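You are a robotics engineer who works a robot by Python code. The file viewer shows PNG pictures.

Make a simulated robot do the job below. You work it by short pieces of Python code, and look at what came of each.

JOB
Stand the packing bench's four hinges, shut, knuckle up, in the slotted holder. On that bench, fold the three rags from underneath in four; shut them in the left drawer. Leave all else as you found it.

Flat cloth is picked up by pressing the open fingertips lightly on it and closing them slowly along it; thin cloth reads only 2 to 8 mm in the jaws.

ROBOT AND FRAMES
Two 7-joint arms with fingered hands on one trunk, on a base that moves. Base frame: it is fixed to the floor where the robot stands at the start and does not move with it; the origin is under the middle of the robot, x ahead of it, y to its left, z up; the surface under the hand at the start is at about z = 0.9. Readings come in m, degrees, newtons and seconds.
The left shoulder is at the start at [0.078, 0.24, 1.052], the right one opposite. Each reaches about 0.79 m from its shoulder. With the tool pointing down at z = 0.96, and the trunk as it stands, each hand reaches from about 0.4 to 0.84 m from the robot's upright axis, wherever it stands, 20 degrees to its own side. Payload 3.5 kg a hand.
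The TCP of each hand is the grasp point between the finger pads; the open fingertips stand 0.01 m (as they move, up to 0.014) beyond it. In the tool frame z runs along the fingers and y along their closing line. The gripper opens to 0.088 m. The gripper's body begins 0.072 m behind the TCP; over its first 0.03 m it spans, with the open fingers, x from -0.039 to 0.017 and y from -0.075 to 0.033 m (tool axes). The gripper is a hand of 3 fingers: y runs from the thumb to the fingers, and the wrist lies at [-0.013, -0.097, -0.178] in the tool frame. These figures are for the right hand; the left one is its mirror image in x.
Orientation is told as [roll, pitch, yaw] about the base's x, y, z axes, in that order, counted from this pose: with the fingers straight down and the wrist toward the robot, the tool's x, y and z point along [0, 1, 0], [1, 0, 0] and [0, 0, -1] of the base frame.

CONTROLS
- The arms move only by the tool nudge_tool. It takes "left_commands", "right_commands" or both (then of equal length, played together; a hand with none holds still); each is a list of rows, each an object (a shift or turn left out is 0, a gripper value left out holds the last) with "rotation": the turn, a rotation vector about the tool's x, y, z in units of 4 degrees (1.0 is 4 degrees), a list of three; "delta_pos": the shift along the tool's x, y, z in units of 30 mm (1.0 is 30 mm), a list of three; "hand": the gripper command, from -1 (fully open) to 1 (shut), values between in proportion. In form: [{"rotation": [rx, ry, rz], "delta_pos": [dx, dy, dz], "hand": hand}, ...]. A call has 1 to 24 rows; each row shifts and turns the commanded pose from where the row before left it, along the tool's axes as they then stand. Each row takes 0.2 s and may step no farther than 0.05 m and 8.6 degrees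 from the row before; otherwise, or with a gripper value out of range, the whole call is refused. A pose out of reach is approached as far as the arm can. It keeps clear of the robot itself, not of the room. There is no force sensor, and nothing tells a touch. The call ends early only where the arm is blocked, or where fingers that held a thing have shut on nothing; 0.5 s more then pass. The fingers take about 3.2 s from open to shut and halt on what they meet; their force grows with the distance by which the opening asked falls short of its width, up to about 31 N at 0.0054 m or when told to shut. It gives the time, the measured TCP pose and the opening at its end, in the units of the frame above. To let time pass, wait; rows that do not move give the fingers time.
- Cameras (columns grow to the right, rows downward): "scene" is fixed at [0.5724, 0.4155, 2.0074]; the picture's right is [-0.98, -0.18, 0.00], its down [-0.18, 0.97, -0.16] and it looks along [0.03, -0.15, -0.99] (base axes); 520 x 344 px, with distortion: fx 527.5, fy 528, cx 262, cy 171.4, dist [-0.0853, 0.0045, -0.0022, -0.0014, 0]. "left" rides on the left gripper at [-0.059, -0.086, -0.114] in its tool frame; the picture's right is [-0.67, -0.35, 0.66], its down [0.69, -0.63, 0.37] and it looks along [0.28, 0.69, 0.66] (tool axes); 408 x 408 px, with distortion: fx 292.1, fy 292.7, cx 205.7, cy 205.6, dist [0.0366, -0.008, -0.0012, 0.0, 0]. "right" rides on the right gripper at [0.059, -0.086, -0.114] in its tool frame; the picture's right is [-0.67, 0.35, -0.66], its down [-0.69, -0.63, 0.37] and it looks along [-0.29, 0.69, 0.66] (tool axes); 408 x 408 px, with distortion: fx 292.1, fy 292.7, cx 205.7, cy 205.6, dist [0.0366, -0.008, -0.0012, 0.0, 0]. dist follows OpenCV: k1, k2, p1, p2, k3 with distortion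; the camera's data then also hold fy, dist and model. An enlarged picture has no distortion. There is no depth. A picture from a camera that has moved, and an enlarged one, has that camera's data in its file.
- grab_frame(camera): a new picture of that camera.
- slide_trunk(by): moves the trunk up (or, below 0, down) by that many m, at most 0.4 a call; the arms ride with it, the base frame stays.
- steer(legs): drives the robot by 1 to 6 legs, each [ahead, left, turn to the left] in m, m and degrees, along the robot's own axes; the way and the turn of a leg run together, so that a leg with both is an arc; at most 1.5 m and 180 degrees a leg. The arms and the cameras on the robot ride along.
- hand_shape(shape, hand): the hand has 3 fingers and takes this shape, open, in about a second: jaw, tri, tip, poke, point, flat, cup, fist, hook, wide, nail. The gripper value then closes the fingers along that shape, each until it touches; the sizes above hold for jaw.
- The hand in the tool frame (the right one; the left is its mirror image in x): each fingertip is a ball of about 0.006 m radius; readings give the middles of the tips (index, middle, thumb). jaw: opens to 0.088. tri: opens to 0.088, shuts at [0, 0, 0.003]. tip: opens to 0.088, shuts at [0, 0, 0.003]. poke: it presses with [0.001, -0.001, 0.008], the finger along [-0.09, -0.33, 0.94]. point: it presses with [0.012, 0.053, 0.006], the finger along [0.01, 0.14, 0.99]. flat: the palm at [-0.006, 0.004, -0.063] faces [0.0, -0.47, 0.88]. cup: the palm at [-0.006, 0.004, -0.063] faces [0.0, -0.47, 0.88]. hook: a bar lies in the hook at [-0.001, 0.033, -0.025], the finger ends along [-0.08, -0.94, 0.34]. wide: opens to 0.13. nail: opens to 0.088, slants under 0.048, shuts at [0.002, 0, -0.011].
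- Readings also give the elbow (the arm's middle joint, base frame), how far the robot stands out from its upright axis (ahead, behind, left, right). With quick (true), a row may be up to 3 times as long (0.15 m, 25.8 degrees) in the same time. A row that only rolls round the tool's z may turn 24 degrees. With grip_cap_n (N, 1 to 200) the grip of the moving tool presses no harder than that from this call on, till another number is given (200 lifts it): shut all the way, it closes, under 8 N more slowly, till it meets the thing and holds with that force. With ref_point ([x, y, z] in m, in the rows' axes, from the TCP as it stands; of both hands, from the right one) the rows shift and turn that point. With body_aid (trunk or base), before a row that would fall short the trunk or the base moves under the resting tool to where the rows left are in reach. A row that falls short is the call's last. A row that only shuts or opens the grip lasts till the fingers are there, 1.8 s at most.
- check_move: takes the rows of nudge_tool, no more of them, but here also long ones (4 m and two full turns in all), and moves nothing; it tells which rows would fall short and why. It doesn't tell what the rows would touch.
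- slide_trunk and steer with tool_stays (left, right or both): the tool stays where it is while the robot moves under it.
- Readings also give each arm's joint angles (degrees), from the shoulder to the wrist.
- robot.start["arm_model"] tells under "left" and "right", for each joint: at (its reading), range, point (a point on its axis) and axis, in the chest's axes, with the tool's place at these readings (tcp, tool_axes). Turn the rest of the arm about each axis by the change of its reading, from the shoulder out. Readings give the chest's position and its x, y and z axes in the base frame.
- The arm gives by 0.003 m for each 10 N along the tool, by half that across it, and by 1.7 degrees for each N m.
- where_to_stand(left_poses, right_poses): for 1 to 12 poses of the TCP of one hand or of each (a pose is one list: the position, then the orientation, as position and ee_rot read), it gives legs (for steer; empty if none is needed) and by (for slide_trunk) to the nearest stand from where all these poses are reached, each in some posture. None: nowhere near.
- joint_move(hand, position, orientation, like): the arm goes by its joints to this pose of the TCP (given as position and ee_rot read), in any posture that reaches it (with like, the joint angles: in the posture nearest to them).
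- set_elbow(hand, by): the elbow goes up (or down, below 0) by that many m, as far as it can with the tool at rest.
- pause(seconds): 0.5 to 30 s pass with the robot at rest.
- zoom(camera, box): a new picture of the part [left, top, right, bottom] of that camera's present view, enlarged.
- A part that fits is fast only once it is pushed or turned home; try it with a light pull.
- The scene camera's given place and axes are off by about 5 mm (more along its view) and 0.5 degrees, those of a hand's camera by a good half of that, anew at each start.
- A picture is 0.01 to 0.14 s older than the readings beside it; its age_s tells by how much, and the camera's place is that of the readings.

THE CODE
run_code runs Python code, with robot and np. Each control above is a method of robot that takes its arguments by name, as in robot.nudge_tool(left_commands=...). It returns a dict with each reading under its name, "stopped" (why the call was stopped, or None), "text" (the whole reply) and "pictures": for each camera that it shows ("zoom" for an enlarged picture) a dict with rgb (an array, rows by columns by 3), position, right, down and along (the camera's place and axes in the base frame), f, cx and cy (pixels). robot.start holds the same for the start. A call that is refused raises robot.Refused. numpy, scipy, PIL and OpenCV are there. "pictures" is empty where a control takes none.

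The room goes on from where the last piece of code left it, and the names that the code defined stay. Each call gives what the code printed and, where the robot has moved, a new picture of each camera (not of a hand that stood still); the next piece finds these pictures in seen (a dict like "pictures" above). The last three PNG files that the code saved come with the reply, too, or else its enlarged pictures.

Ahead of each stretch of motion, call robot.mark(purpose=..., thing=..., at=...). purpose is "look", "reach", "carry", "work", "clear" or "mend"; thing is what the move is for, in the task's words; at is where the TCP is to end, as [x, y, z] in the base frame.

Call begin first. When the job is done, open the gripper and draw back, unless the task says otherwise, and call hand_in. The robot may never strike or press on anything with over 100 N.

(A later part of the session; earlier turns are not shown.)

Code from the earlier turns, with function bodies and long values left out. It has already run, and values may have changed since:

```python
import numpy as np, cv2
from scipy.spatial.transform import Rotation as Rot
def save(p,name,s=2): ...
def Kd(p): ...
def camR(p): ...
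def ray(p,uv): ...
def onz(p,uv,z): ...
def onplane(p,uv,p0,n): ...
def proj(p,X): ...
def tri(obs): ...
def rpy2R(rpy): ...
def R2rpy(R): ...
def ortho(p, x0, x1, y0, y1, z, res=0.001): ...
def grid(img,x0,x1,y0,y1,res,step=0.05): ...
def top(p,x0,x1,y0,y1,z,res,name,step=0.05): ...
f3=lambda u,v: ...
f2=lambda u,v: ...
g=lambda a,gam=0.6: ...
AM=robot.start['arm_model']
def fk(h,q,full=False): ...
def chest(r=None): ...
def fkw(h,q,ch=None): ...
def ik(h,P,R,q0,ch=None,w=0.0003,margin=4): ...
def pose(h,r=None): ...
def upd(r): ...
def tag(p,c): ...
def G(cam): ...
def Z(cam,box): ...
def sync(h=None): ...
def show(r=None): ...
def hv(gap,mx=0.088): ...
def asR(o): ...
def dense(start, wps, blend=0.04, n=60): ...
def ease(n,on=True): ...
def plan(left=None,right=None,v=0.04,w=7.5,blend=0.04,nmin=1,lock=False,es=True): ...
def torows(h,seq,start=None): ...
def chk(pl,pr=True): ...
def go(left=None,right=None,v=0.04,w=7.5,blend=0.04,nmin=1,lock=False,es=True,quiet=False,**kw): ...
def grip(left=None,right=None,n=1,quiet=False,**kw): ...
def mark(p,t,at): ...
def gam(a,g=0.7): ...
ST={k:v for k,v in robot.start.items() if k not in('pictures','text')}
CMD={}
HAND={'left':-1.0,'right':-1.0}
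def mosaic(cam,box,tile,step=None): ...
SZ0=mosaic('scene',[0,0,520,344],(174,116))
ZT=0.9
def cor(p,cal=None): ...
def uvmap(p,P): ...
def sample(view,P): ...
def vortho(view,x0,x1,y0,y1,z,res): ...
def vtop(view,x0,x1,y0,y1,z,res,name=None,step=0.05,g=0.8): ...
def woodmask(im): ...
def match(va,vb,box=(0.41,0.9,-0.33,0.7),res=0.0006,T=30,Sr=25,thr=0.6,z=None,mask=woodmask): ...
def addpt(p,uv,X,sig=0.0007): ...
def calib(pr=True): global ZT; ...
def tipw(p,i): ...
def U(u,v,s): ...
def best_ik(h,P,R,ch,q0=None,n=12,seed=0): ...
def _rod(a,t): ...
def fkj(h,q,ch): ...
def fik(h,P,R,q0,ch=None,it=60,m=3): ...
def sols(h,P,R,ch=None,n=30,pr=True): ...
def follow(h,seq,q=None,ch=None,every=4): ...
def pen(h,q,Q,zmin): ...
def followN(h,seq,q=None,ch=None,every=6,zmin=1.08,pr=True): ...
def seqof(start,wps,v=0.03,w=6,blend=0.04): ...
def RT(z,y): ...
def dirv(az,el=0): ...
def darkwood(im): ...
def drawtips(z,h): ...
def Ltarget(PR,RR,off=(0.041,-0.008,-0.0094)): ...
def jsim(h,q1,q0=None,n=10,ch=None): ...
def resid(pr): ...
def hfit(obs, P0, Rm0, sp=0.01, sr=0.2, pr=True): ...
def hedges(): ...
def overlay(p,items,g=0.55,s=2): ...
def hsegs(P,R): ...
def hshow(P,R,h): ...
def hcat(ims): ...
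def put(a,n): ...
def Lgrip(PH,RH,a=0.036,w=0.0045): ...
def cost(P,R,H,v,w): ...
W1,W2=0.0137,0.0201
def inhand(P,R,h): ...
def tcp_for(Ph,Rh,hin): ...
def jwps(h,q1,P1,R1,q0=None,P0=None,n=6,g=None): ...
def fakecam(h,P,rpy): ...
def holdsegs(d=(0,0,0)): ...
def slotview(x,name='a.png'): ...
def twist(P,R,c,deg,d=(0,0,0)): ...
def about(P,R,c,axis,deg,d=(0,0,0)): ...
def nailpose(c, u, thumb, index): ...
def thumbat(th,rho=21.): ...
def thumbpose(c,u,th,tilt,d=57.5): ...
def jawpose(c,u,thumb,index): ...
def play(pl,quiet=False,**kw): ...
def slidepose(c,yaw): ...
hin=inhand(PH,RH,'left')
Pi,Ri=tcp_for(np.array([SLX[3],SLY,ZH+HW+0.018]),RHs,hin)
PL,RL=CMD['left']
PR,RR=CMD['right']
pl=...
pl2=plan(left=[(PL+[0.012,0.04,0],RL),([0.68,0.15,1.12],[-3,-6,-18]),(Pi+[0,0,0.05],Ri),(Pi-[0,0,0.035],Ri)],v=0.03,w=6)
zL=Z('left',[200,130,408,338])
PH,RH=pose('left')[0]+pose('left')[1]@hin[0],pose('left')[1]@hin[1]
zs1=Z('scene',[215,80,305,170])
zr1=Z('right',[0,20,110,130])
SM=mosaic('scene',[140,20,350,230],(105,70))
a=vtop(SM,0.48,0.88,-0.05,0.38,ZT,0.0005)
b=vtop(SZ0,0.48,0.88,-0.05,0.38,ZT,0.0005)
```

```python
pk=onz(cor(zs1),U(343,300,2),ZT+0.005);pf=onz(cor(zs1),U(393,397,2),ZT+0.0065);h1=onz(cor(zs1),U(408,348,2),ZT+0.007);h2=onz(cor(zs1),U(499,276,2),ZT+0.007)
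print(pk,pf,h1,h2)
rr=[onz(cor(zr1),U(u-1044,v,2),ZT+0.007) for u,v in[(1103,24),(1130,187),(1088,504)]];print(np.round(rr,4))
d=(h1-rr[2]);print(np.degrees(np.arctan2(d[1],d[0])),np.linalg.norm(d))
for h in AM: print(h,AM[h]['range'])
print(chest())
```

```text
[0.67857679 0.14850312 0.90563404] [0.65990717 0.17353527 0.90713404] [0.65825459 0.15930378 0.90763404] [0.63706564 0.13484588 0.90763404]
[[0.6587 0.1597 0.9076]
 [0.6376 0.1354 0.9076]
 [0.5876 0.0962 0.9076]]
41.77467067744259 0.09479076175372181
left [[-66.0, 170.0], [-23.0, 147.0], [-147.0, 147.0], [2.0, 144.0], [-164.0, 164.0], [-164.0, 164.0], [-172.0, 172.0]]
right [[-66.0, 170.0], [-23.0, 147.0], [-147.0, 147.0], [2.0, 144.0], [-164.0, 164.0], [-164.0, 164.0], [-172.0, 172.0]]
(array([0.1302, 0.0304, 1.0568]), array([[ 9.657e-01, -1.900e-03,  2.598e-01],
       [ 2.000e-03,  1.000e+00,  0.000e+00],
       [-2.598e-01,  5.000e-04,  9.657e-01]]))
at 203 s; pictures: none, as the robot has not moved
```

```python
for k,v in list(globals().items()):
    if k.startswith('_') : continue
    if isinstance(v,np.ndarray) and v.shape==(3,): print(k,v.round(4),end=' | ')
    elif isinstance(v,(float,np.floating)): print(k,round(float(v),4),end=' | ')
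    elif isinstance(v,np.ndarray) and v.shape==(3,3) and abs(np.linalg.det(v)-1)<1e-3: print(k,'rpy',R2rpy(v).round(1),end=' | ')
print()
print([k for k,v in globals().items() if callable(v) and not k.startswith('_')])
for k,v in list(globals().items()):
    if isinstance(v,dict) and 'tcp' in v and 'rgb' in v: print(k,v['cam'],v['tcp'].round(4),R2rpy(v['R']).round(0),(v['tips']*1000).round(1).tolist())
print(ST['right_fingertips'])
```

```text
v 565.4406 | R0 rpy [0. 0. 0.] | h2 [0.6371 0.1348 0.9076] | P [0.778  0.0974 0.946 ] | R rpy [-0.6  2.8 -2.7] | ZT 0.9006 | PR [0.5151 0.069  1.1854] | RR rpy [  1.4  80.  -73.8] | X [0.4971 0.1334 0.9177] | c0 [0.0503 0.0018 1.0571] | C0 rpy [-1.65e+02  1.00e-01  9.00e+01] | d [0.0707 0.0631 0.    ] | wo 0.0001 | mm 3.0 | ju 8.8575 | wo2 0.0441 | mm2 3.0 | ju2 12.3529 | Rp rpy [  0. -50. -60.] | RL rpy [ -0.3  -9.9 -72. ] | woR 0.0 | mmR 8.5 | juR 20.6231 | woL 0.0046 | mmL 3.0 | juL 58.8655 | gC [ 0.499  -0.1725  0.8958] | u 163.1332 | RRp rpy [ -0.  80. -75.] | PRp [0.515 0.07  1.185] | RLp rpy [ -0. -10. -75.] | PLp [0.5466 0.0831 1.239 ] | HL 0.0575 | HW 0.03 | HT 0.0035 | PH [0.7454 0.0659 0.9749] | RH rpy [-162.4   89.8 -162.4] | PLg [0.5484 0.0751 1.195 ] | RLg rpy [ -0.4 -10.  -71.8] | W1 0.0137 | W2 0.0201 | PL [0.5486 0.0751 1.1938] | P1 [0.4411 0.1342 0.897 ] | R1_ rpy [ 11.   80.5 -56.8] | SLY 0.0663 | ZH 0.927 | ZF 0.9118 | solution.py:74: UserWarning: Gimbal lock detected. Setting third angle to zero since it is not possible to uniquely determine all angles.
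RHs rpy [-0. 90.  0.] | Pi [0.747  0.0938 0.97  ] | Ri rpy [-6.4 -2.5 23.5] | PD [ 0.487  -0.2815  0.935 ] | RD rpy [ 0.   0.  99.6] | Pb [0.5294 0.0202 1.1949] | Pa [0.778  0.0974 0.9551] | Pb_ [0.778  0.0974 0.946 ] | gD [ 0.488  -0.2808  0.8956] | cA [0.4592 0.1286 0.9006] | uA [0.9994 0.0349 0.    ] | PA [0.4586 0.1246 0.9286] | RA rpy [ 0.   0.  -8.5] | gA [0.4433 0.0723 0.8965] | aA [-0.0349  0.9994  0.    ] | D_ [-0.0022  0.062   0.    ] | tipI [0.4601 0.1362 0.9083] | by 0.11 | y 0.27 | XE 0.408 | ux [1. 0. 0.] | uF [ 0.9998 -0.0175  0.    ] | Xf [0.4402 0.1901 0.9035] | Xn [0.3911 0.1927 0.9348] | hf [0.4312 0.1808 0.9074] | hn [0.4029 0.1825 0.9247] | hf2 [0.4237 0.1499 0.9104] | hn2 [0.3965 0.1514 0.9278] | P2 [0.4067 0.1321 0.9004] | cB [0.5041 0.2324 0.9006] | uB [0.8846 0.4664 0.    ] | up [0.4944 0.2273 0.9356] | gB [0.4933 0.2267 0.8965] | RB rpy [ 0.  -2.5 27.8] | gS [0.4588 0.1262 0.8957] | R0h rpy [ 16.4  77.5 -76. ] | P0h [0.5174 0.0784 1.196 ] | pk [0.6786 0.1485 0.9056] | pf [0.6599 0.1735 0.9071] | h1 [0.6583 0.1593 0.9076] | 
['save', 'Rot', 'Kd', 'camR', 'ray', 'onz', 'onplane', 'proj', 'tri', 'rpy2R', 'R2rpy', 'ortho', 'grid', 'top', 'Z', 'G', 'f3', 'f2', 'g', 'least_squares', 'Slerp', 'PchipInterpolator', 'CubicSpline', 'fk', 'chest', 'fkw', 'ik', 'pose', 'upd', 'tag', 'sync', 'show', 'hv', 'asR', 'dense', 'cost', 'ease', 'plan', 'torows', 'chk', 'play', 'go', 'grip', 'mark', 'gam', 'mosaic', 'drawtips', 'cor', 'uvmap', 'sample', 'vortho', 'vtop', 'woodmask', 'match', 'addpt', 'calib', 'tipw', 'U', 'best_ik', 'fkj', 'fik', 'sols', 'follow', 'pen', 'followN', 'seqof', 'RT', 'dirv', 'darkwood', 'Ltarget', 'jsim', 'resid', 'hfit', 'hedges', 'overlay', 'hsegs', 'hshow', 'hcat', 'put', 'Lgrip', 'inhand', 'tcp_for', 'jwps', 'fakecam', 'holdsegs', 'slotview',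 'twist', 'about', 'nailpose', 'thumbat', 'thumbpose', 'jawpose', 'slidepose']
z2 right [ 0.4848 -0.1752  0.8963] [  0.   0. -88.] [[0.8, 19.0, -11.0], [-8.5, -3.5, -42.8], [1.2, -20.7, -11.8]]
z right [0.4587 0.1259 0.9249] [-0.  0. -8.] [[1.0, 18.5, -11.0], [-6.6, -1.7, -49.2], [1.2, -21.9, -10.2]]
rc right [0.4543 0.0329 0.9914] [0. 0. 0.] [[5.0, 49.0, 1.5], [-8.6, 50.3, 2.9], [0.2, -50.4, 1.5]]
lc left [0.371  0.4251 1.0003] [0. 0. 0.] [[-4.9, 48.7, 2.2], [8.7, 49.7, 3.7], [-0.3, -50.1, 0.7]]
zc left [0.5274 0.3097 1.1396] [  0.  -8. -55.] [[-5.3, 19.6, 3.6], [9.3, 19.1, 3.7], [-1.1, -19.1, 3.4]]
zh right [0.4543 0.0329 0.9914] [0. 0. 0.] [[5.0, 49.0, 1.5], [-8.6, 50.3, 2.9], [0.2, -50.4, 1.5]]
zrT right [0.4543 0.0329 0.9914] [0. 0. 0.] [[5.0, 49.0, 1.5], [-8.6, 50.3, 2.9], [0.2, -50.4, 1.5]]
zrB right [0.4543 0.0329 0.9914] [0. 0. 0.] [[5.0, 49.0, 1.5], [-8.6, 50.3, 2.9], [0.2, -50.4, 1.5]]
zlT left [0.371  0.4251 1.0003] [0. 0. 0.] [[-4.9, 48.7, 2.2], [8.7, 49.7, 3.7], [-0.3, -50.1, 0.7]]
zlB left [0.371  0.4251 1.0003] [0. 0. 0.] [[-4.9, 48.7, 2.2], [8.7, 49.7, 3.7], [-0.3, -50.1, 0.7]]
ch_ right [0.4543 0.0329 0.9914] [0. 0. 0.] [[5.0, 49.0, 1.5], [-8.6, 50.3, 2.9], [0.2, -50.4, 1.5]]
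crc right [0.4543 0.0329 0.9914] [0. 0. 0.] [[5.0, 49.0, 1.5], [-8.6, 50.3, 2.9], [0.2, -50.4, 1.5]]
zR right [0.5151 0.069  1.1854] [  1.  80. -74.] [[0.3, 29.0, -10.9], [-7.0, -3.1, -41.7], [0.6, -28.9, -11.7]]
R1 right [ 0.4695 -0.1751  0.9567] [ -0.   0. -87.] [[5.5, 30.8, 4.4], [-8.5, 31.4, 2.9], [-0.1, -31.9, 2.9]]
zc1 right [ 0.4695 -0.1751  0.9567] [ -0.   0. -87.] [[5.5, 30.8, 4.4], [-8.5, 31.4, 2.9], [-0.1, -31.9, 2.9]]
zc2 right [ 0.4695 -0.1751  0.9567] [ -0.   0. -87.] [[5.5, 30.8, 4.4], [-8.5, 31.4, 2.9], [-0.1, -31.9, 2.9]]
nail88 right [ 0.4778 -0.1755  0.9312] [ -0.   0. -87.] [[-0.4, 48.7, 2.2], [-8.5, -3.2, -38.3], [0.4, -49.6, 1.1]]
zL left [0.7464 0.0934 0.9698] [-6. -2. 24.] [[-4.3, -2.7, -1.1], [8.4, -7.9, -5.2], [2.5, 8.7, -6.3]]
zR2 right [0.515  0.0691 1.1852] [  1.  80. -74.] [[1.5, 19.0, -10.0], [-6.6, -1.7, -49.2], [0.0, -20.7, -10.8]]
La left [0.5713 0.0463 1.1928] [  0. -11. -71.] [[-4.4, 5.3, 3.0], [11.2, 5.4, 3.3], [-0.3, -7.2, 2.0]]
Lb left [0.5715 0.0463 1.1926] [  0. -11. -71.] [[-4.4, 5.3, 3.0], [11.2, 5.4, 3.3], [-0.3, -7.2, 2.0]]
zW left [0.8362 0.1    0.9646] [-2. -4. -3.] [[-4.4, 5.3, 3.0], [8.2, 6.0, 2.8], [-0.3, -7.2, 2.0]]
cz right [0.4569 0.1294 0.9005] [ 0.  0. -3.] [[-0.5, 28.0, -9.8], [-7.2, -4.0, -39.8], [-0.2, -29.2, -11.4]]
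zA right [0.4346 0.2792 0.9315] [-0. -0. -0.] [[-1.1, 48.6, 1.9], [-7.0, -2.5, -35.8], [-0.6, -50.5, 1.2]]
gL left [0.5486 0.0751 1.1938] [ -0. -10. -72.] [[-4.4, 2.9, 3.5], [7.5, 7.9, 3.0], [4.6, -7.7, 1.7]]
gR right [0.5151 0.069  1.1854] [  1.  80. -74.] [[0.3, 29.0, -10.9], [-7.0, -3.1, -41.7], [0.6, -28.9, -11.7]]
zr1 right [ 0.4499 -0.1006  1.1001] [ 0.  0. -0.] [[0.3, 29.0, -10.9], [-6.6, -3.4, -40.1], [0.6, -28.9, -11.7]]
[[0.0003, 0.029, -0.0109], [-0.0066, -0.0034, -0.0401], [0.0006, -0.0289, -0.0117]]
at 203 s; pictures: none, as the robot has not moved
```

```python
import copy
def chest_at(bx,by,dz=0,hd=0):
    c,R=chest();b=ST['robot x, y, heading'];Q=Rot.from_euler('z',hd-b[2],degrees=True).as_matrix()
    return Q@(c-[b[0],b[1],0])+[bx,by,dz],Q@R
ax=np.array([np.cos(np.radians(38)),np.sin(np.radians(38)),0]);wv=np.array([-ax[1],ax[0],0])
pin4=np.array([0.6373,0.1351,0])-0.0159*ax-W1*wv;g4=pin4+0.013*wv+[0,0,0.8957];print(g4)
qL=np.array(ST['left_joint angles']);qR=np.array(ST['right_joint angles'])
for by in (0.10,0.14):
    ch=chest_at(0.078,by);print('base y',by)
    st=(pose('left')[0]+[0,by-0.03,0.06],pose('left')[1])
    wps=[(g4+[0,0,0.06],[0,0,-52]),(g4,[0,0,-52]),(g4+[0,0,0.085],[0,0,-52]),([0.52,0.2,0.98],[0,0,-120]),([0.49,0.235,0.92],[0,0,-152]),([0.49,0.235,0.896],[0,0,-152])]
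    q,w_,m_,j_,tr=followN('left',seqof(st,wps),qL,ch);print(w_,m_,j_)
    st=(pose('right')[0]+[0,by-0.03,0],pose('right')[1])
    q,w_,m_,j_,tr=followN('right',seqof(st,[([0.48,0.22,1.0],[0,0,28]),([0.49,0.235,0.896],[0,0,28])]),qR,ch);print(w_,m_,j_)
    q,e,Q=fik('left',np.array([0.746,0.096,0.94]),rpy2R([-1.8,1.7,-3]),qL,ch);print(q.round(0),e)
```

```text
[0.62520159 0.12475938 0.8957    ]
base y 0.1
    5 [105.  49. -64.  95.  94. -92.  88.] err 0.0 elb [0.47 0.44 1.11] wr [0.59 0.19 1.17]
    11 [100.  54. -65. 102. 102. -75.  49.] err 0.0 elb [0.46 0.47 1.1 ] wr [0.58 0.21 1.14]
    17 [ 99.  56. -61. 104. 112. -75.  34.] err 0.0 elb [0.45 0.48 1.1 ] wr [0.57 0.22 1.15]
    23 [ 92.  60. -52. 104. 138. -86.  -3.] err 0.0 elb [0.44 0.5  1.08] wr [0.58 0.27 1.16]
    29 [  88.   60.  -50.  104.  160. -106.  -27.] err 0.0 elb [0.43 0.51 1.06] wr [0.58 0.28 1.14]
    34 [  85.   60.  -59.  108.  161. -112.  -48.] err 0.0065 elb [0.43 0.52 1.05] wr [0.58 0.27 1.07]
0.021397191221241917 3.0 9.542588352900019
    5 [ 125.   46.  -65.  126. -133.  112. -124.] err 0.0 elb [ 0.45 -0.2   1.21] wr [0.38 0.08 1.22]
    11 [ 127.   28.  -84.  112. -134.   86. -114.] err 0.0 elb [ 0.47 -0.1   1.19] wr [0.41 0.17 1.13]
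    13 [ 128.   23.  -93.  111. -136.   77. -104.] err 0.0 elb [ 0.47 -0.08  1.18] wr [0.41 0.18 1.07]
1.2381849658795887e-05 9.064372215453488 6.546458051376874
[112.  34. -81.  70.  95. -82.  87.] 7.696529279565229e-05
base y 0.14
    5 [106.  46. -65.  93.  94. -93.  90.] err 0.0 elb [0.47 0.46 1.12] wr [0.59 0.21 1.17]
    11 [102.  48. -66.  99. 100. -75.  53.] err 0.0 elb [0.47 0.48 1.1 ] wr [0.58 0.21 1.14]
    17 [ 99.  48. -59. 101. 108. -79.  39.] err 0.0 elb [0.47 0.48 1.09] wr [0.57 0.22 1.15]
    23 [ 94.  53. -53. 102. 134. -85.   1.] err 0.0 elb [0.46 0.51 1.08] wr [0.58 0.27 1.16]
    29 [  92.   55.  -54.  103.  157. -102.  -26.] err 0.0 elb [0.45 0.52 1.07] wr [0.58 0.28 1.14]
    34 [  87.   53.  -59.  104.  160. -112.  -44.] err 0.0 elb [0.45 0.52 1.04] wr [0.58 0.27 1.07]
0.008520656867601681 3.0 8.451394432378137
    5 [ 121.   47.  -62.  128. -135.  114. -127.] err 0.0 elb [ 0.46 -0.17  1.19] wr [0.38 0.1  1.21]
    11 [ 126.   33.  -89.  119. -136.   82. -109.] err 0.0 elb [ 0.47 -0.09  1.19] wr [0.41 0.17 1.1 ]
    12 [ 126.   31.  -93.  119. -138.   77. -103.] err 0.0 elb [ 0.47 -0.08  1.18] wr [0.41 0.18 1.07]
1.192189664541442e-05 8.799014728614168 6.393332534960692
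[113.  26. -80.  63.  95. -83.  87.] 5.760535743097323e-06
at 203 s; pictures: none, as the robot has not moved
```

```python
sync()
wps=[(g4+[0,0,0.06],[0,0,-52]),(g4,[0,0,-52]),(g4+[0,0,0.085],[0,0,-52]),([0.52,0.2,0.98],[0,0,-110]),([0.485,0.225,0.92],[0,0,-128]),([0.485,0.225,0.896],[0,0,-128])]
q,w_,m_,j_,tr=followN('left',seqof(pose('left'),wps),qL);print(w_,m_,j_)
ch=chest_at(0.078,0.12);st=(pose('right')[0]+[0,0.09,0],pose('right')[1])
q,w_,m_,j_,tr=followN('right',seqof(st,[([0.47,0.2,1.05],[0,0,52]),([0.485,0.225,0.896],[0,0,52])]),qR,ch);print(w_,m_,j_)
PL,RL=CMD['left']
pl=plan(left=[(PL+[-0.01,0,0.05],[-3,-1,15],0.6),(g4+[0.035,0.01,0.125],[0,0,-35],-0.4),(g4+[0,0,0.075],[0,0,-52],-1)])
r=chk(pl)
if 'short' not in r['text']:
    mark('mend','hinge',g4+[0,0,0.075]);play(pl)
    upd(robot.hand_shape(shape='nail',hand='left'));HAND['left']=-1;sync()
    lv=mosaic('left',[100,100,400,400],(150,150))
    vtop(lv,0.55,0.72,0.04,0.21,ZT+0.006,0.0002,'a.png',step=0.01,g=0.6)
```

```text
5 [109.  57. -78.  99.  92. -77.  86.] err 0.0 elb [0.45 0.4  1.14] wr [0.59 0.15 1.14]
    11 [101.  65. -70. 106. 106. -66.  40.] err 0.0 elb [0.43 0.44 1.12] wr [0.58 0.2  1.13]
    17 [100.  69. -66. 108. 118. -69.  24.] err 0.0 elb [0.41 0.46 1.12] wr [0.57 0.22 1.15]
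    23 [ 86.  73. -49. 108. 146. -88. -11.] err 0.0 elb [0.39 0.49 1.09] wr [0.57 0.27 1.16]
    29 [  78.   77.  -51.  113.  161. -102.  -41.] err 0.0 elb [0.37 0.51 1.07] wr [0.56 0.29 1.1 ]
    30 [ 77.  77. -55. 114. 157. -98. -46.] err 0.0 elb [0.37 0.51 1.06] wr [0.55 0.29 1.07]
9.887587602045528e-06 3.0469666068465813 9.407062925876232
    5 [ 117.   50.  -53.  126. -129.  110. -143.] err 0.0 elb [ 0.45 -0.21  1.18] wr [0.39 0.06 1.25]
    11 [ 119.   40.  -74.  119. -125.   76. -141.] err 0.0 elb [ 0.47 -0.16  1.17] wr [0.43 0.13 1.16]
    14 [ 114.   35.  -84.  118. -135.   69. -131.] err 0.0 elb [ 0.48 -0.14  1.13] wr [0.44 0.14 1.07]
1.2100963724999625e-05 9.159195781026824 7.132457399076372
every row is in reach
left fingertips at the last pose, as now bent (base frame): [[0.62, 0.124, 0.972], [0.626, 0.136, 0.976], [0.632, 0.119, 0.977]]
t 206.3 stopped: None base [0.0781, 0.0299, 0.1] trunk [-0.141, 0.313]
  left [0.6244, 0.1248, 0.9706] [0.2, 0.0, -52.0] gap 0.0881 jaw q [98.2, 65.7, -63.6, 107.1, 111.5, -71.8, 34.0] elb [0.422, 0.451, 1.11] | off mm [-0.8  0.  -0.1] deg 0.2
  right [0.4503, -0.0994, 1.1002] [0.1, 0.0, -0.1] gap 0.0444 nail q [137.6, 77.8, -68.2, 136.0, -115.0, 114.5, -127.5] elb [0.341, -0.397, 1.245] | off mm [0.4 1.2 0.1] deg 0.0
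at 207 s; pictures: scene, left, a.png
```

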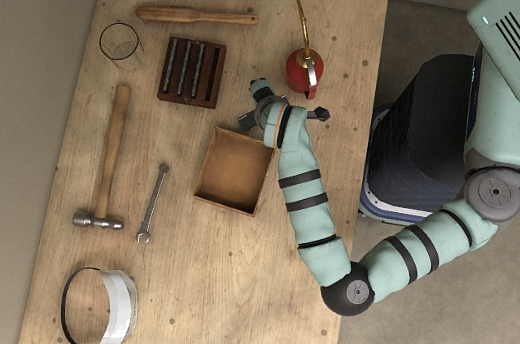

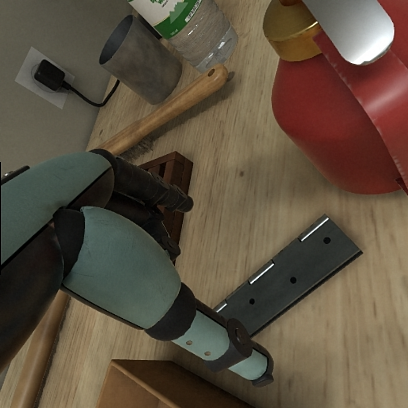

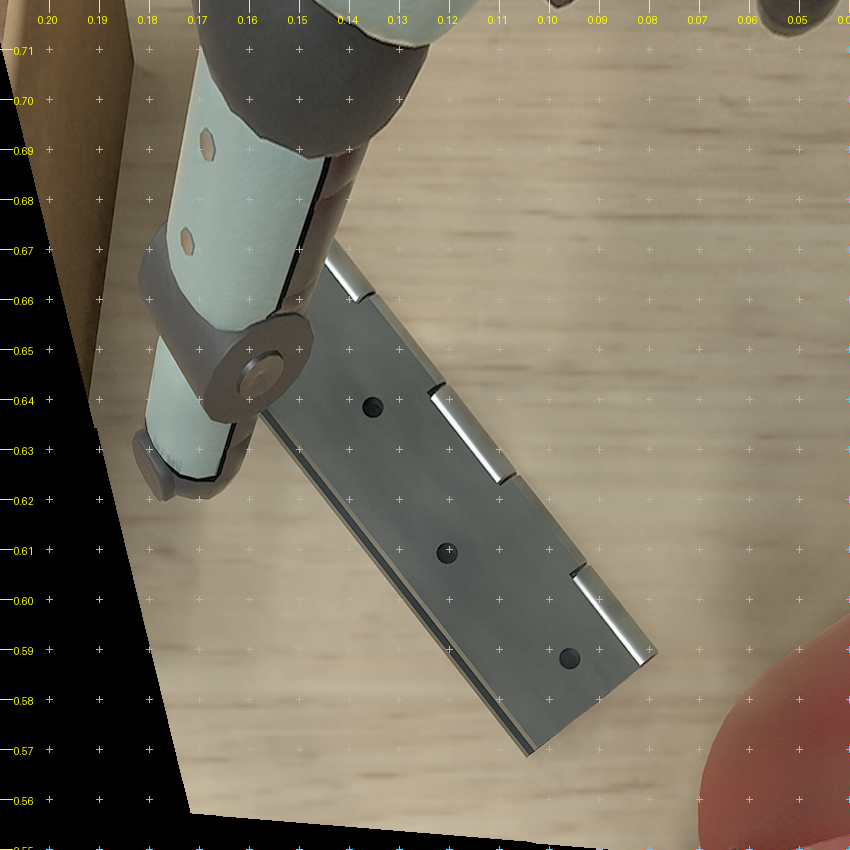

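```python
mark('mend','hinge',g4)
Rg=rpy2R([0,0,-52])
pl=plan(left=[(g4+[0,0,0.02],Rg,hv(0.045))],v=0.012,nmin=8);play(pl,quiet=True)
print(ST['left_finger_gap'],ST['left_fingertips'])
if ST['left_finger_gap']>0.048: grip(left=hv(0.045),quiet=True);print(ST['left_finger_gap'])
go(left=[(g4,Rg)],v=0.008)
print(ST['left_fingertips'])
z=Z('left',[150,150,400,400]);save(gam(z['rgb'],0.55),'a.png',2)
```

```text
0.0416 [[-0.0005, 0.0264, -0.0108], [0.0074, -0.0027, -0.0397], [-0.0009, -0.0267, -0.0112]]
t 210.3 stopped: None base [0.0781, 0.0299, 0.1] trunk [-0.141, 0.313]
  left [0.6252, 0.1244, 0.8961] [0.1, 0.0, -51.9] gap 0.0446 nail q [89.4, 63.7, -65.5, 109.0, 99.7, -64.6, 33.5] elb [0.424, 0.455, 1.071] | off mm [-0.  -0.4  0.4] deg 0.1
  right [0.4502, -0.0994, 1.1002] [0.1, 0.0, -0.1] gap 0.0444 nail q [137.6, 77.8, -68.2, 136.0, -115.0, 114.5, -127.5] elb [0.341, -0.397, 1.245] | off mm [-0.1  0.1  0.1] deg 0.0
[[-0.0003, 0.0282, -0.0111], [0.0082, -0.0029, -0.0396], [-0.001, -0.0293, -0.0122]]
at 210 s; pictures: scene, left, a.png
```

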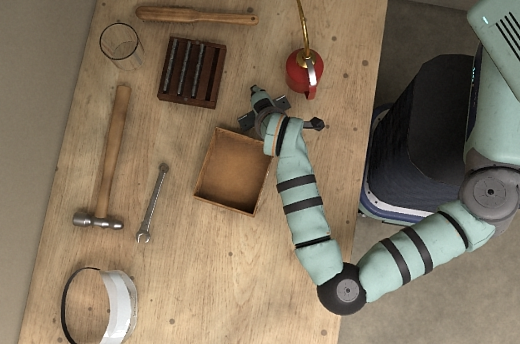

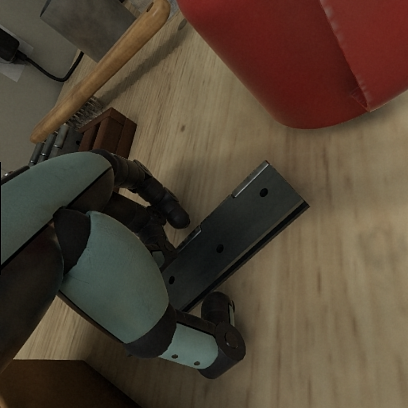

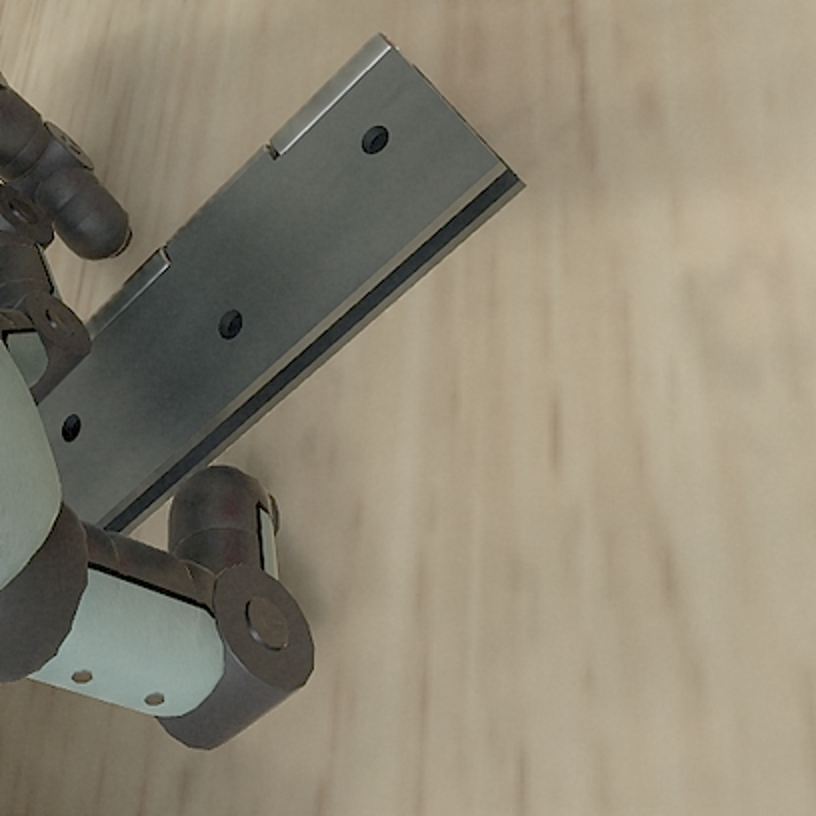

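```python
grip(left=1.0,grip_cap_n=6);print(ST['left_fingertips'])
if 0.02<ST['left_finger_gap']<0.036:
    go(left=[(g4+[0,0,0.016],Rg)],v=0.008,grip_cap_n=10)
print(ST['left_fingertips'])
z=Z('left',[150,150,400,400]);save(gam(z['rgb'],0.55),'a.png',2)
```

```text
t 212.0 stopped: None base [0.0781, 0.0299, 0.1] trunk [-0.141, 0.313]
  left [0.6253, 0.1244, 0.8963] [0.1, 0.0, -51.9] gap 0.0262 nail q [89.4, 63.7, -65.5, 109.0, 99.7, -64.5, 33.4] elb [0.424, 0.455, 1.071] | off mm [ 0.1 -0.4  0.6] deg 0.1
  right [0.4501, -0.0995, 1.1002] [0.1, 0.0, -0.1] gap 0.0444 nail q [137.6, 77.8, -68.3, 136.0, -115.0, 114.5, -127.5] elb [0.341, -0.397, 1.245] | off mm [-0.2  0.   0.1] deg 0.0
[[-0.0022, 0.0181, -0.0105], [0.0069, -0.002, -0.0459], [-0.0009, -0.0222, -0.0106]]
t 213.0 stopped: None base [0.0781, 0.0299, 0.1] trunk [-0.141, 0.313]
  left [0.6258, 0.1248, 0.912] [0.1, 0.0, -51.9] gap 0.0258 nail q [91.2, 64.2, -65.0, 108.8, 102.3, -66.2, 33.5] elb [0.423, 0.454, 1.079] | off mm [0.6 0.  0.3] deg 0.1
  right [0.4505, -0.0994, 1.1001] [0.1, 0.0, -0.1] gap 0.0444 nail q [137.6, 77.8, -68.2, 136.0, -115.0, 114.5, -127.5] elb [0.341, -0.397, 1.245] | off mm [0.2 0.1 0. ] deg 0.0
[[-0.0012, 0.0194, -0.0102], [0.007, -0.0018, -0.0491], [-0.0015, -0.0214, -0.0111]]
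at 213 s; pictures: scene, left, a.png
```

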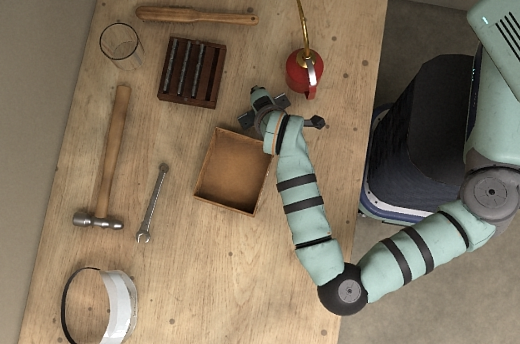

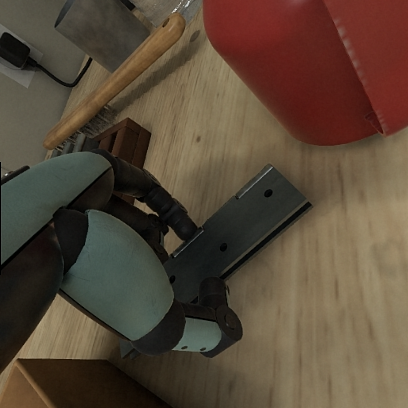

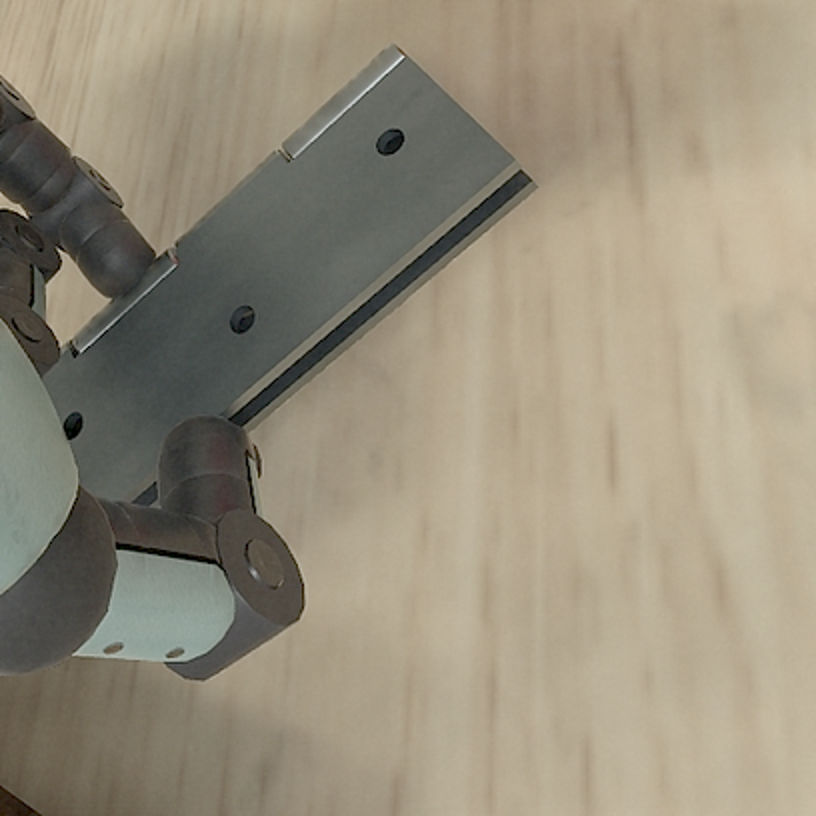

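```python
g5=np.array([0.485,0.228,0.8962]);R5=rpy2R([0,0,-126])
pl=plan(left=[(g4+[0,0,0.075],Rg),([0.575,0.18,0.975],[0,0,-72]),(g5+[0.005,-0.003,0.06],[0,0,-118]),(g5+[0,0,0.012],R5)],v=0.02,w=5,blend=0.03)
r=chk(pl)
if 'short' not in r['text']:
    mark('mend','hinge',g5);play(pl)
    print(ST['left_fingertips'])
    z=Z('left',[150,150,400,400]);save(gam(z['rgb'],0.55),'a.png',2)
```

```text
every row is in reach
left fingertips at the last pose, as now bent (base frame): [[0.474, 0.212, 0.918], [0.493, 0.225, 0.957], [0.497, 0.245, 0.919]]
t 218.1 stopped: None base [0.0781, 0.0299, 0.1] trunk [-0.141, 0.313]
  left [0.4859, 0.227, 0.9081] [-0.3, -0.1, -126.1] gap 0.026 nail q [76.1, 77.4, -51.1, 114.6, 158.7, -99.6, -41.5] elb [0.362, 0.513, 1.064] | off mm [ 0.9 -1.  -0.1] deg 0.3
  right [0.4504, -0.099, 1.1001] [0.1, 0.0, -0.1] gap 0.0444 nail q [137.8, 77.8, -68.2, 135.8, -114.9, 114.7, -127.6] elb [0.342, -0.397, 1.244] | off mm [0.1 0.5 0. ] deg 0.0
[[-0.0012, 0.0194, -0.0102], [0.007, -0.0018, -0.0491], [-0.0011, -0.0213, -0.0113]]
at 218 s; pictures: scene, left, a.png
```

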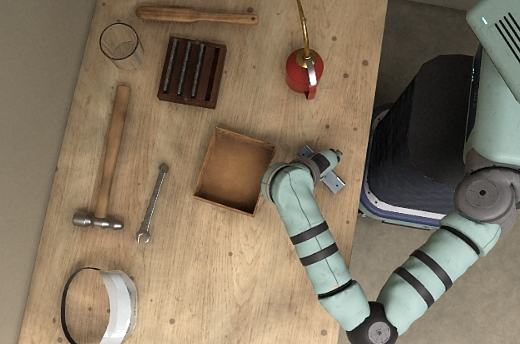

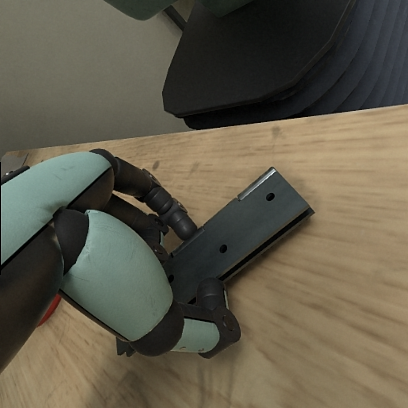

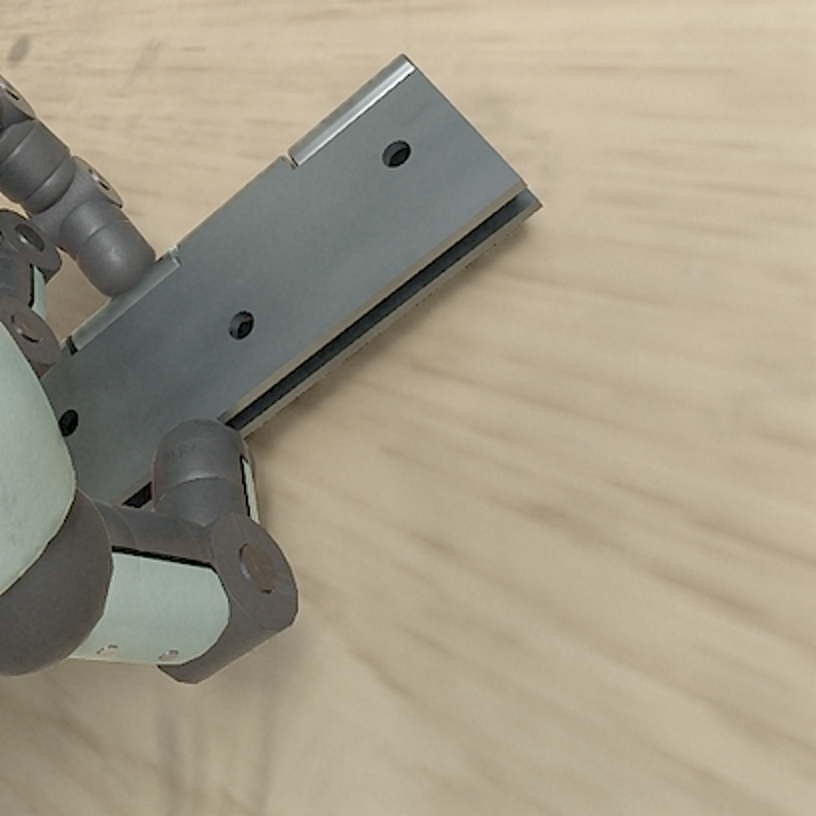

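```python
go(left=[(g5,R5)],v=0.007,quiet=True)
mark('clear','hinge',[0.54,0.28,1.14])
grip(left=hv(0.045),quiet=True)
pl=plan(left=[(g5+[0,0,0.04],R5),([0.51,0.26,1.06],[0,-3,-100]),([0.54,0.28,1.16],[0,-8,-65])])
r=chk(pl);play(pl,quiet=True)
upd(robot.hand_shape(shape='jaw',hand='left'));HAND['left']=-1
mark('mend','hinge',[0.45,-0.01,1.1])
upd(robot.steer(legs=[[0,0.09,0]]));sync();show()
SM=mosaic('scene',[270,120,370,220],(100,66))
vtop(SM,0.41,0.56,0.15,0.31,ZT+0.007,0.0002,'a.png',step=0.01,g=0.7);
```

```text
left hand would fall short: row 3, 4, 5 (row 3: joint 5 at its end (1 is at the shoulder); short by 0.033 m and 6.0 degrees; another posture of the arm reaches the last pose; with body_aid the robot looks for a place from which the rows are in reach)
left fingertips at the last pose, as now bent (base frame): [[0.552, 0.255, 1.175], [0.544, 0.291, 1.199], [0.528, 0.307, 1.166]]
STOPPED/SHORT None
t 221.4 stopped: None base [0.0781, 0.0299, 0.1] trunk [-0.141, 0.313]
  left [0.4907, 0.2328, 0.9551] [0.5, -0.7, -121.3] gap 0.0437 nail q [72.9, 76.6, -38.2, 112.9, 163.8, -107.4, -29.9] elb [0.359, 0.515, 1.059] | off mm [ -49.3  -47.2 -204.9] deg 56.7
  right [0.4502, -0.0991, 1.1002] [0.1, 0.0, -0.1] gap 0.0444 nail q [137.8, 77.8, -68.2, 135.9, -114.9, 114.6, -127.6] elb [0.342, -0.397, 1.244] | off mm [-0.1  0.4  0.1] deg 0.0
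Traceback (most recent call last):
  File "code111", line 5, in <module>
    r=chk(pl);play(pl,quiet=True)
              ~~~~^^^^^^^^^^^^^^^
  File "code73", line 13, in play
    print('STOPPED/SHORT',r['stopped']); show(); sync(); raise RuntimeError('stopped')
                                                         ^^^^^^^^^^^^^^^^^^^^^^^^^^^^^
RuntimeError: stopped
at 221 s; pictures: scene, left
```

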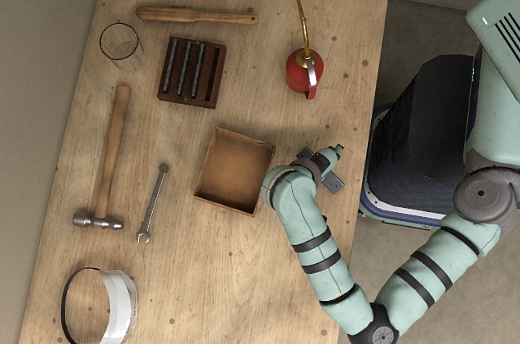

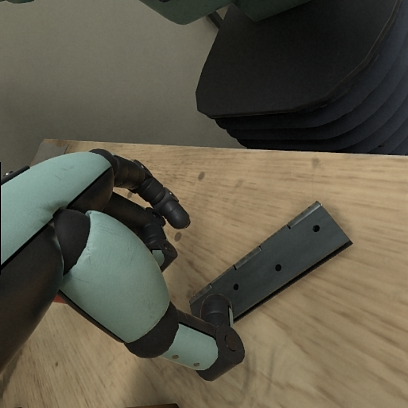

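```python
def run(pl,quiet=False,**kw):
    r=chk(pl,pr=False)
    if 'short' in r['text'].split('\n')[0] or 'would fall' in r['text']:
        print(r['text']);raise RuntimeError('would fall short; nothing moved')
    return play(pl,quiet,**kw)
sync()
run(plan(left=[([0.51,0.25,0.99],[0,-3,-85]),([0.54,0.28,1.15],[0,-8,-58])]),quiet=True)
upd(robot.hand_shape(shape='jaw',hand='left'));HAND['left']=-1
mark('mend','hinge',[0.45,-0.01,1.1])
upd(robot.steer(legs=[[0,0.09,0]]));sync();show()
SM=mosaic('scene',[270,120,370,220],(100,66))
vtop(SM,0.41,0.56,0.15,0.31,ZT+0.007,0.0002,'a.png',step=0.01,g=0.7);
```

```text
t 226.4 stopped: None base [0.0767, 0.1205, 0.2] trunk [-0.141, 0.314]
  left [0.5404, 0.3713, 1.1489] [-0.3, -8.1, -58.2] gap 0.0833 jaw q [91.3, 92.8, -32.3, 103.6, 154.2, -95.5, 17.6] elb [0.302, 0.621, 1.146] | off mm [0. 0. 0.] deg 0.0
  right [0.4503, -0.0078, 1.1005] [-0.1, 0.0, -0.1] gap 0.0444 nail q [137.8, 77.8, -68.3, 135.8, -115.0, 114.6, -127.6] elb [0.342, -0.309, 1.244] | off mm [0. 0. 0.] deg 0.0
at 226 s; pictures: scene, right, left, a.png
```

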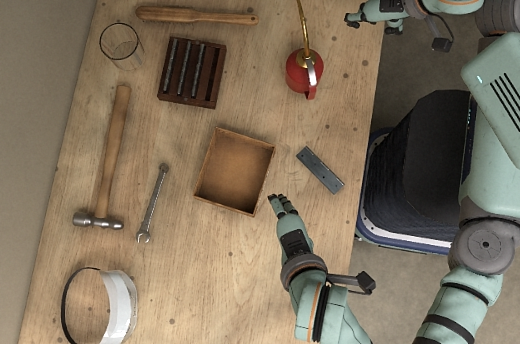

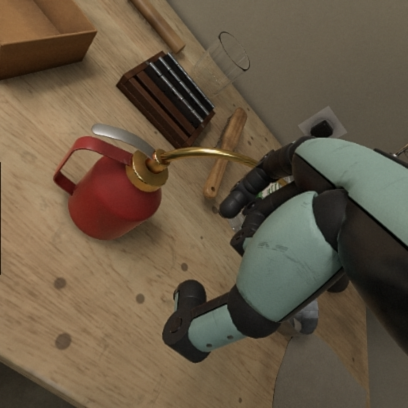

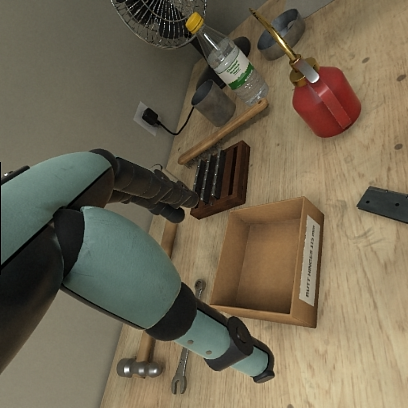

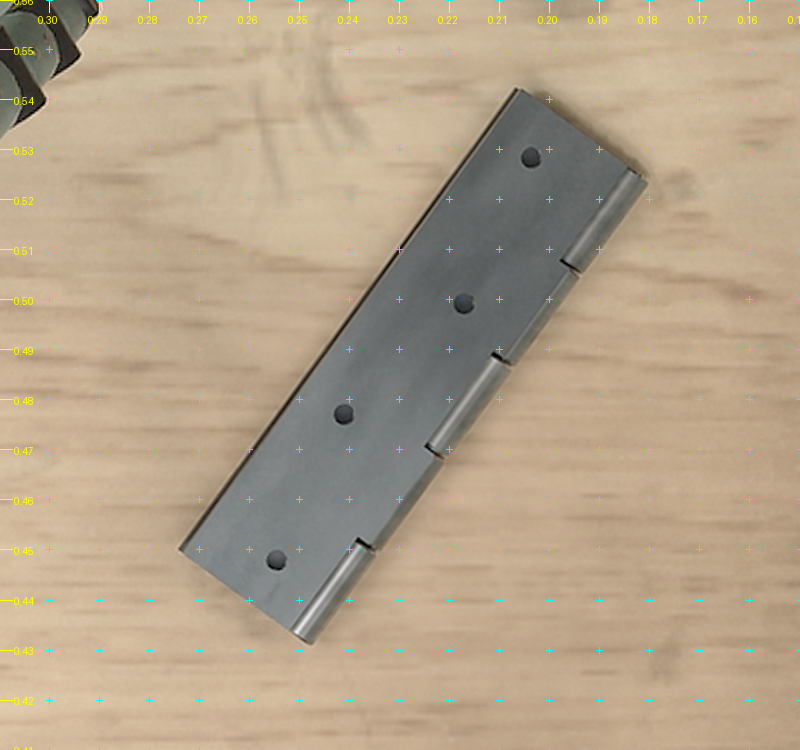

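```python
R6=rpy2R([0,0,53.9]);g6=np.array([0.4867,0.2270,0.8957])-R6[:,0]*0.0007
pl=plan(right=[([0.455,0.13,1.07],[0,0,30]),(g6+[0,0,0.07],R6),(g6+[0,0,0.022],R6)],v=0.035)
q,w_,m_,j_,tr=followN('right',pl['right']+[(g6,R6,0)])
PRh=np.array([0.515,0.16,1.185]);RRh=rpy2R([0,80,-75])
wpsR=[(g6+[0,0,0.05],R6),([0.49,0.2,1.05],[0,12,25]),([0.505,0.175,1.14],[0,48,-30]),(PRh,RRh)]
q,w_,m_,j_,tr=followN('right',seqof((g6,R6),wpsR),q);print(w_,m_,j_)
mark('reach','hinge',g6);run(pl)
rv=mosaic('right',[0,130,280,408],(140,140))
a=vtop(rv,0.41,0.56,0.15,0.31,ZT+0.007,0.0002,'a.png',step=0.01,g=0.6);
```

```text
5 [ 116.   45.  -59.  125. -131.  102. -140.] err 0.0 elb [ 0.47 -0.18  1.17] wr [0.4  0.09 1.21]
    11 [ 111.   35.  -81.  117. -136.   70. -136.] err 0.0 elb [ 0.49 -0.14  1.12] wr [0.44 0.14 1.07]
    5 [ 125.   36.  -69.  107. -121.   99. -140.] err 0.0 elb [ 0.47 -0.13  1.19] wr [0.44 0.16 1.22]
    11 [ 129.   35.  -67.   88. -113.  120. -136.] err 0.0 elb [ 0.46 -0.11  1.22] wr [0.49 0.16 1.29]
    17 [ 131.   35.  -68.   73. -106.  135. -127.] err 0.0 elb [ 0.45 -0.11  1.22] wr [0.55 0.13 1.33]
    23 [129.  50. -71.  83. -73. 106. -87.] err 0.0 elb [ 0.44 -0.19  1.23] wr [0.56 0.05 1.32]
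    27 [133.  61. -81.  94. -52.  81. -65.] err 0.0 elb [ 0.41 -0.24  1.24] wr [0.54 0.   1.31]
7.336750378888136e-06 27.26998315671524 8.036674436904192
t 229.5 stopped: None base [0.0766, 0.1201, 0.2] trunk [-0.141, 0.314]
  left [0.5403, 0.3683, 1.1497] [-0.3, -8.0, -58.2] gap 0.0833 jaw q [91.4, 92.8, -32.3, 103.7, 154.1, -95.6, 17.7] elb [0.302, 0.621, 1.146] | off mm [-0.1 -3.   0.8] deg 0.1
  right [0.488, 0.224, 0.9183] [0.0, -0.2, 54.0] gap 0.0444 nail q [113.0, 36.2, -78.7, 117.8, -132.9, 72.1, -138.2] elb [0.483, -0.145, 1.132] | off mm [ 0.7 -2.6  0.6] deg 0.2
at 230 s; pictures: scene, right, left, a.png
```

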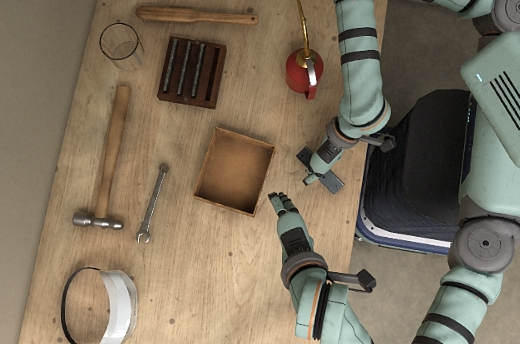

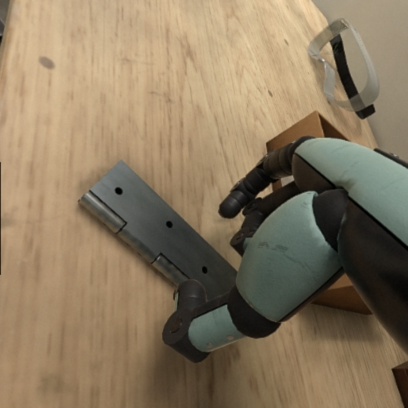

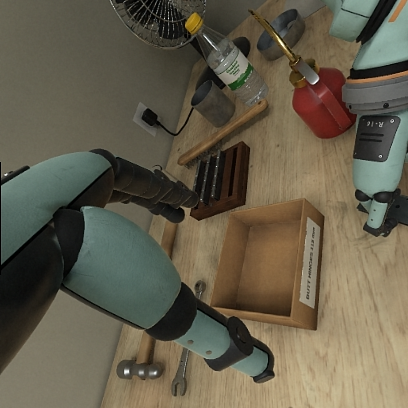

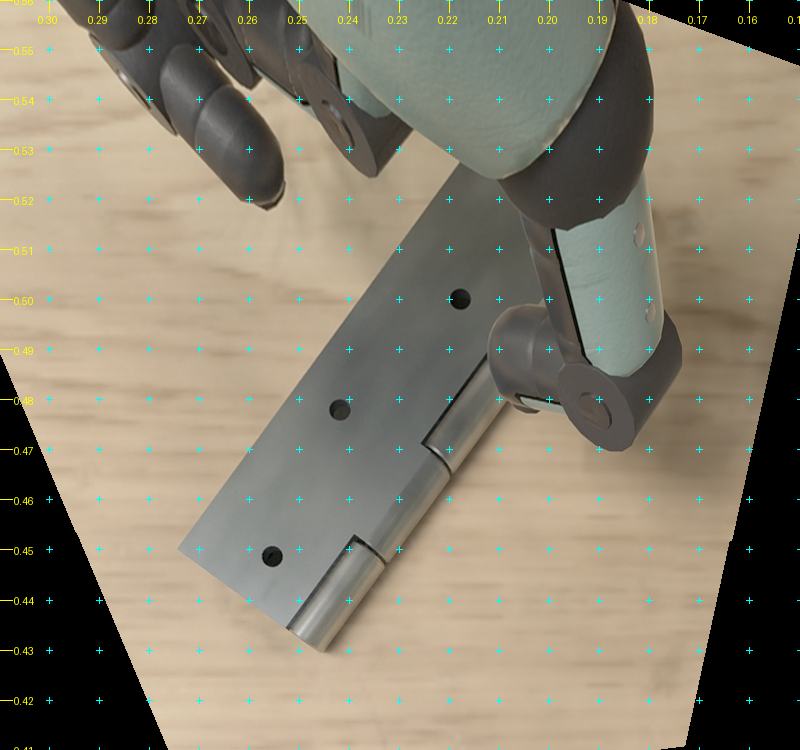

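```python
sync()
g6=g6+[0.0005,0.0005,0]
go(right=[(g6+[0,0,0.012],R6),(g6,R6)],v=0.008,quiet=True);print(pose('right')[0],ST['right_fingertips'])
grip(right=1.0,grip_cap_n=6,quiet=True);print(ST['right_fingertips'],ST['right_finger_gap'])
if 0.02<ST['right_finger_gap']<0.036:
    mark('carry','hinge',PRh)
    go(right=[(g6+[0,0,0.016],R6)],v=0.008,grip_cap_n=10)
print(ST['right_fingertips'])
z=Z('right',[30,130,280,380]);save(gam(z['rgb'],0.55),'a.png',2)
```

```text
[0.4873 0.2262 0.8964] [[0.0003, 0.029, -0.0109], [-0.0066, -0.0034, -0.0401], [0.0006, -0.0289, -0.0117]]
[[0.0019, 0.0193, -0.0104], [-0.0075, -0.0035, -0.0452], [0.0007, -0.0215, -0.0117]] 0.0271
t 233.1 stopped: None base [0.0766, 0.1201, 0.2] trunk [-0.141, 0.314]
  left [0.5402, 0.3683, 1.1498] [-0.2, -8.0, -58.2] gap 0.0833 jaw q [91.4, 92.8, -32.3, 103.7, 154.2, -95.6, 17.8] elb [0.302, 0.621, 1.146] | off mm [-0.1  0.   0.1] deg 0.1
  right [0.4872, 0.2267, 0.9118] [0.1, 0.0, 54.0] gap 0.0258 nail q [112.7, 35.4, -79.4, 117.5, -133.7, 71.7, -137.5] elb [0.484, -0.142, 1.129] | off mm [-0.6 -0.4  0.1] deg 0.1
[[0.0019, 0.0193, -0.0104], [-0.0072, -0.0022, -0.0484], [0.002, -0.0213, -0.0108]]
at 233 s; pictures: scene, right, a.png
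```

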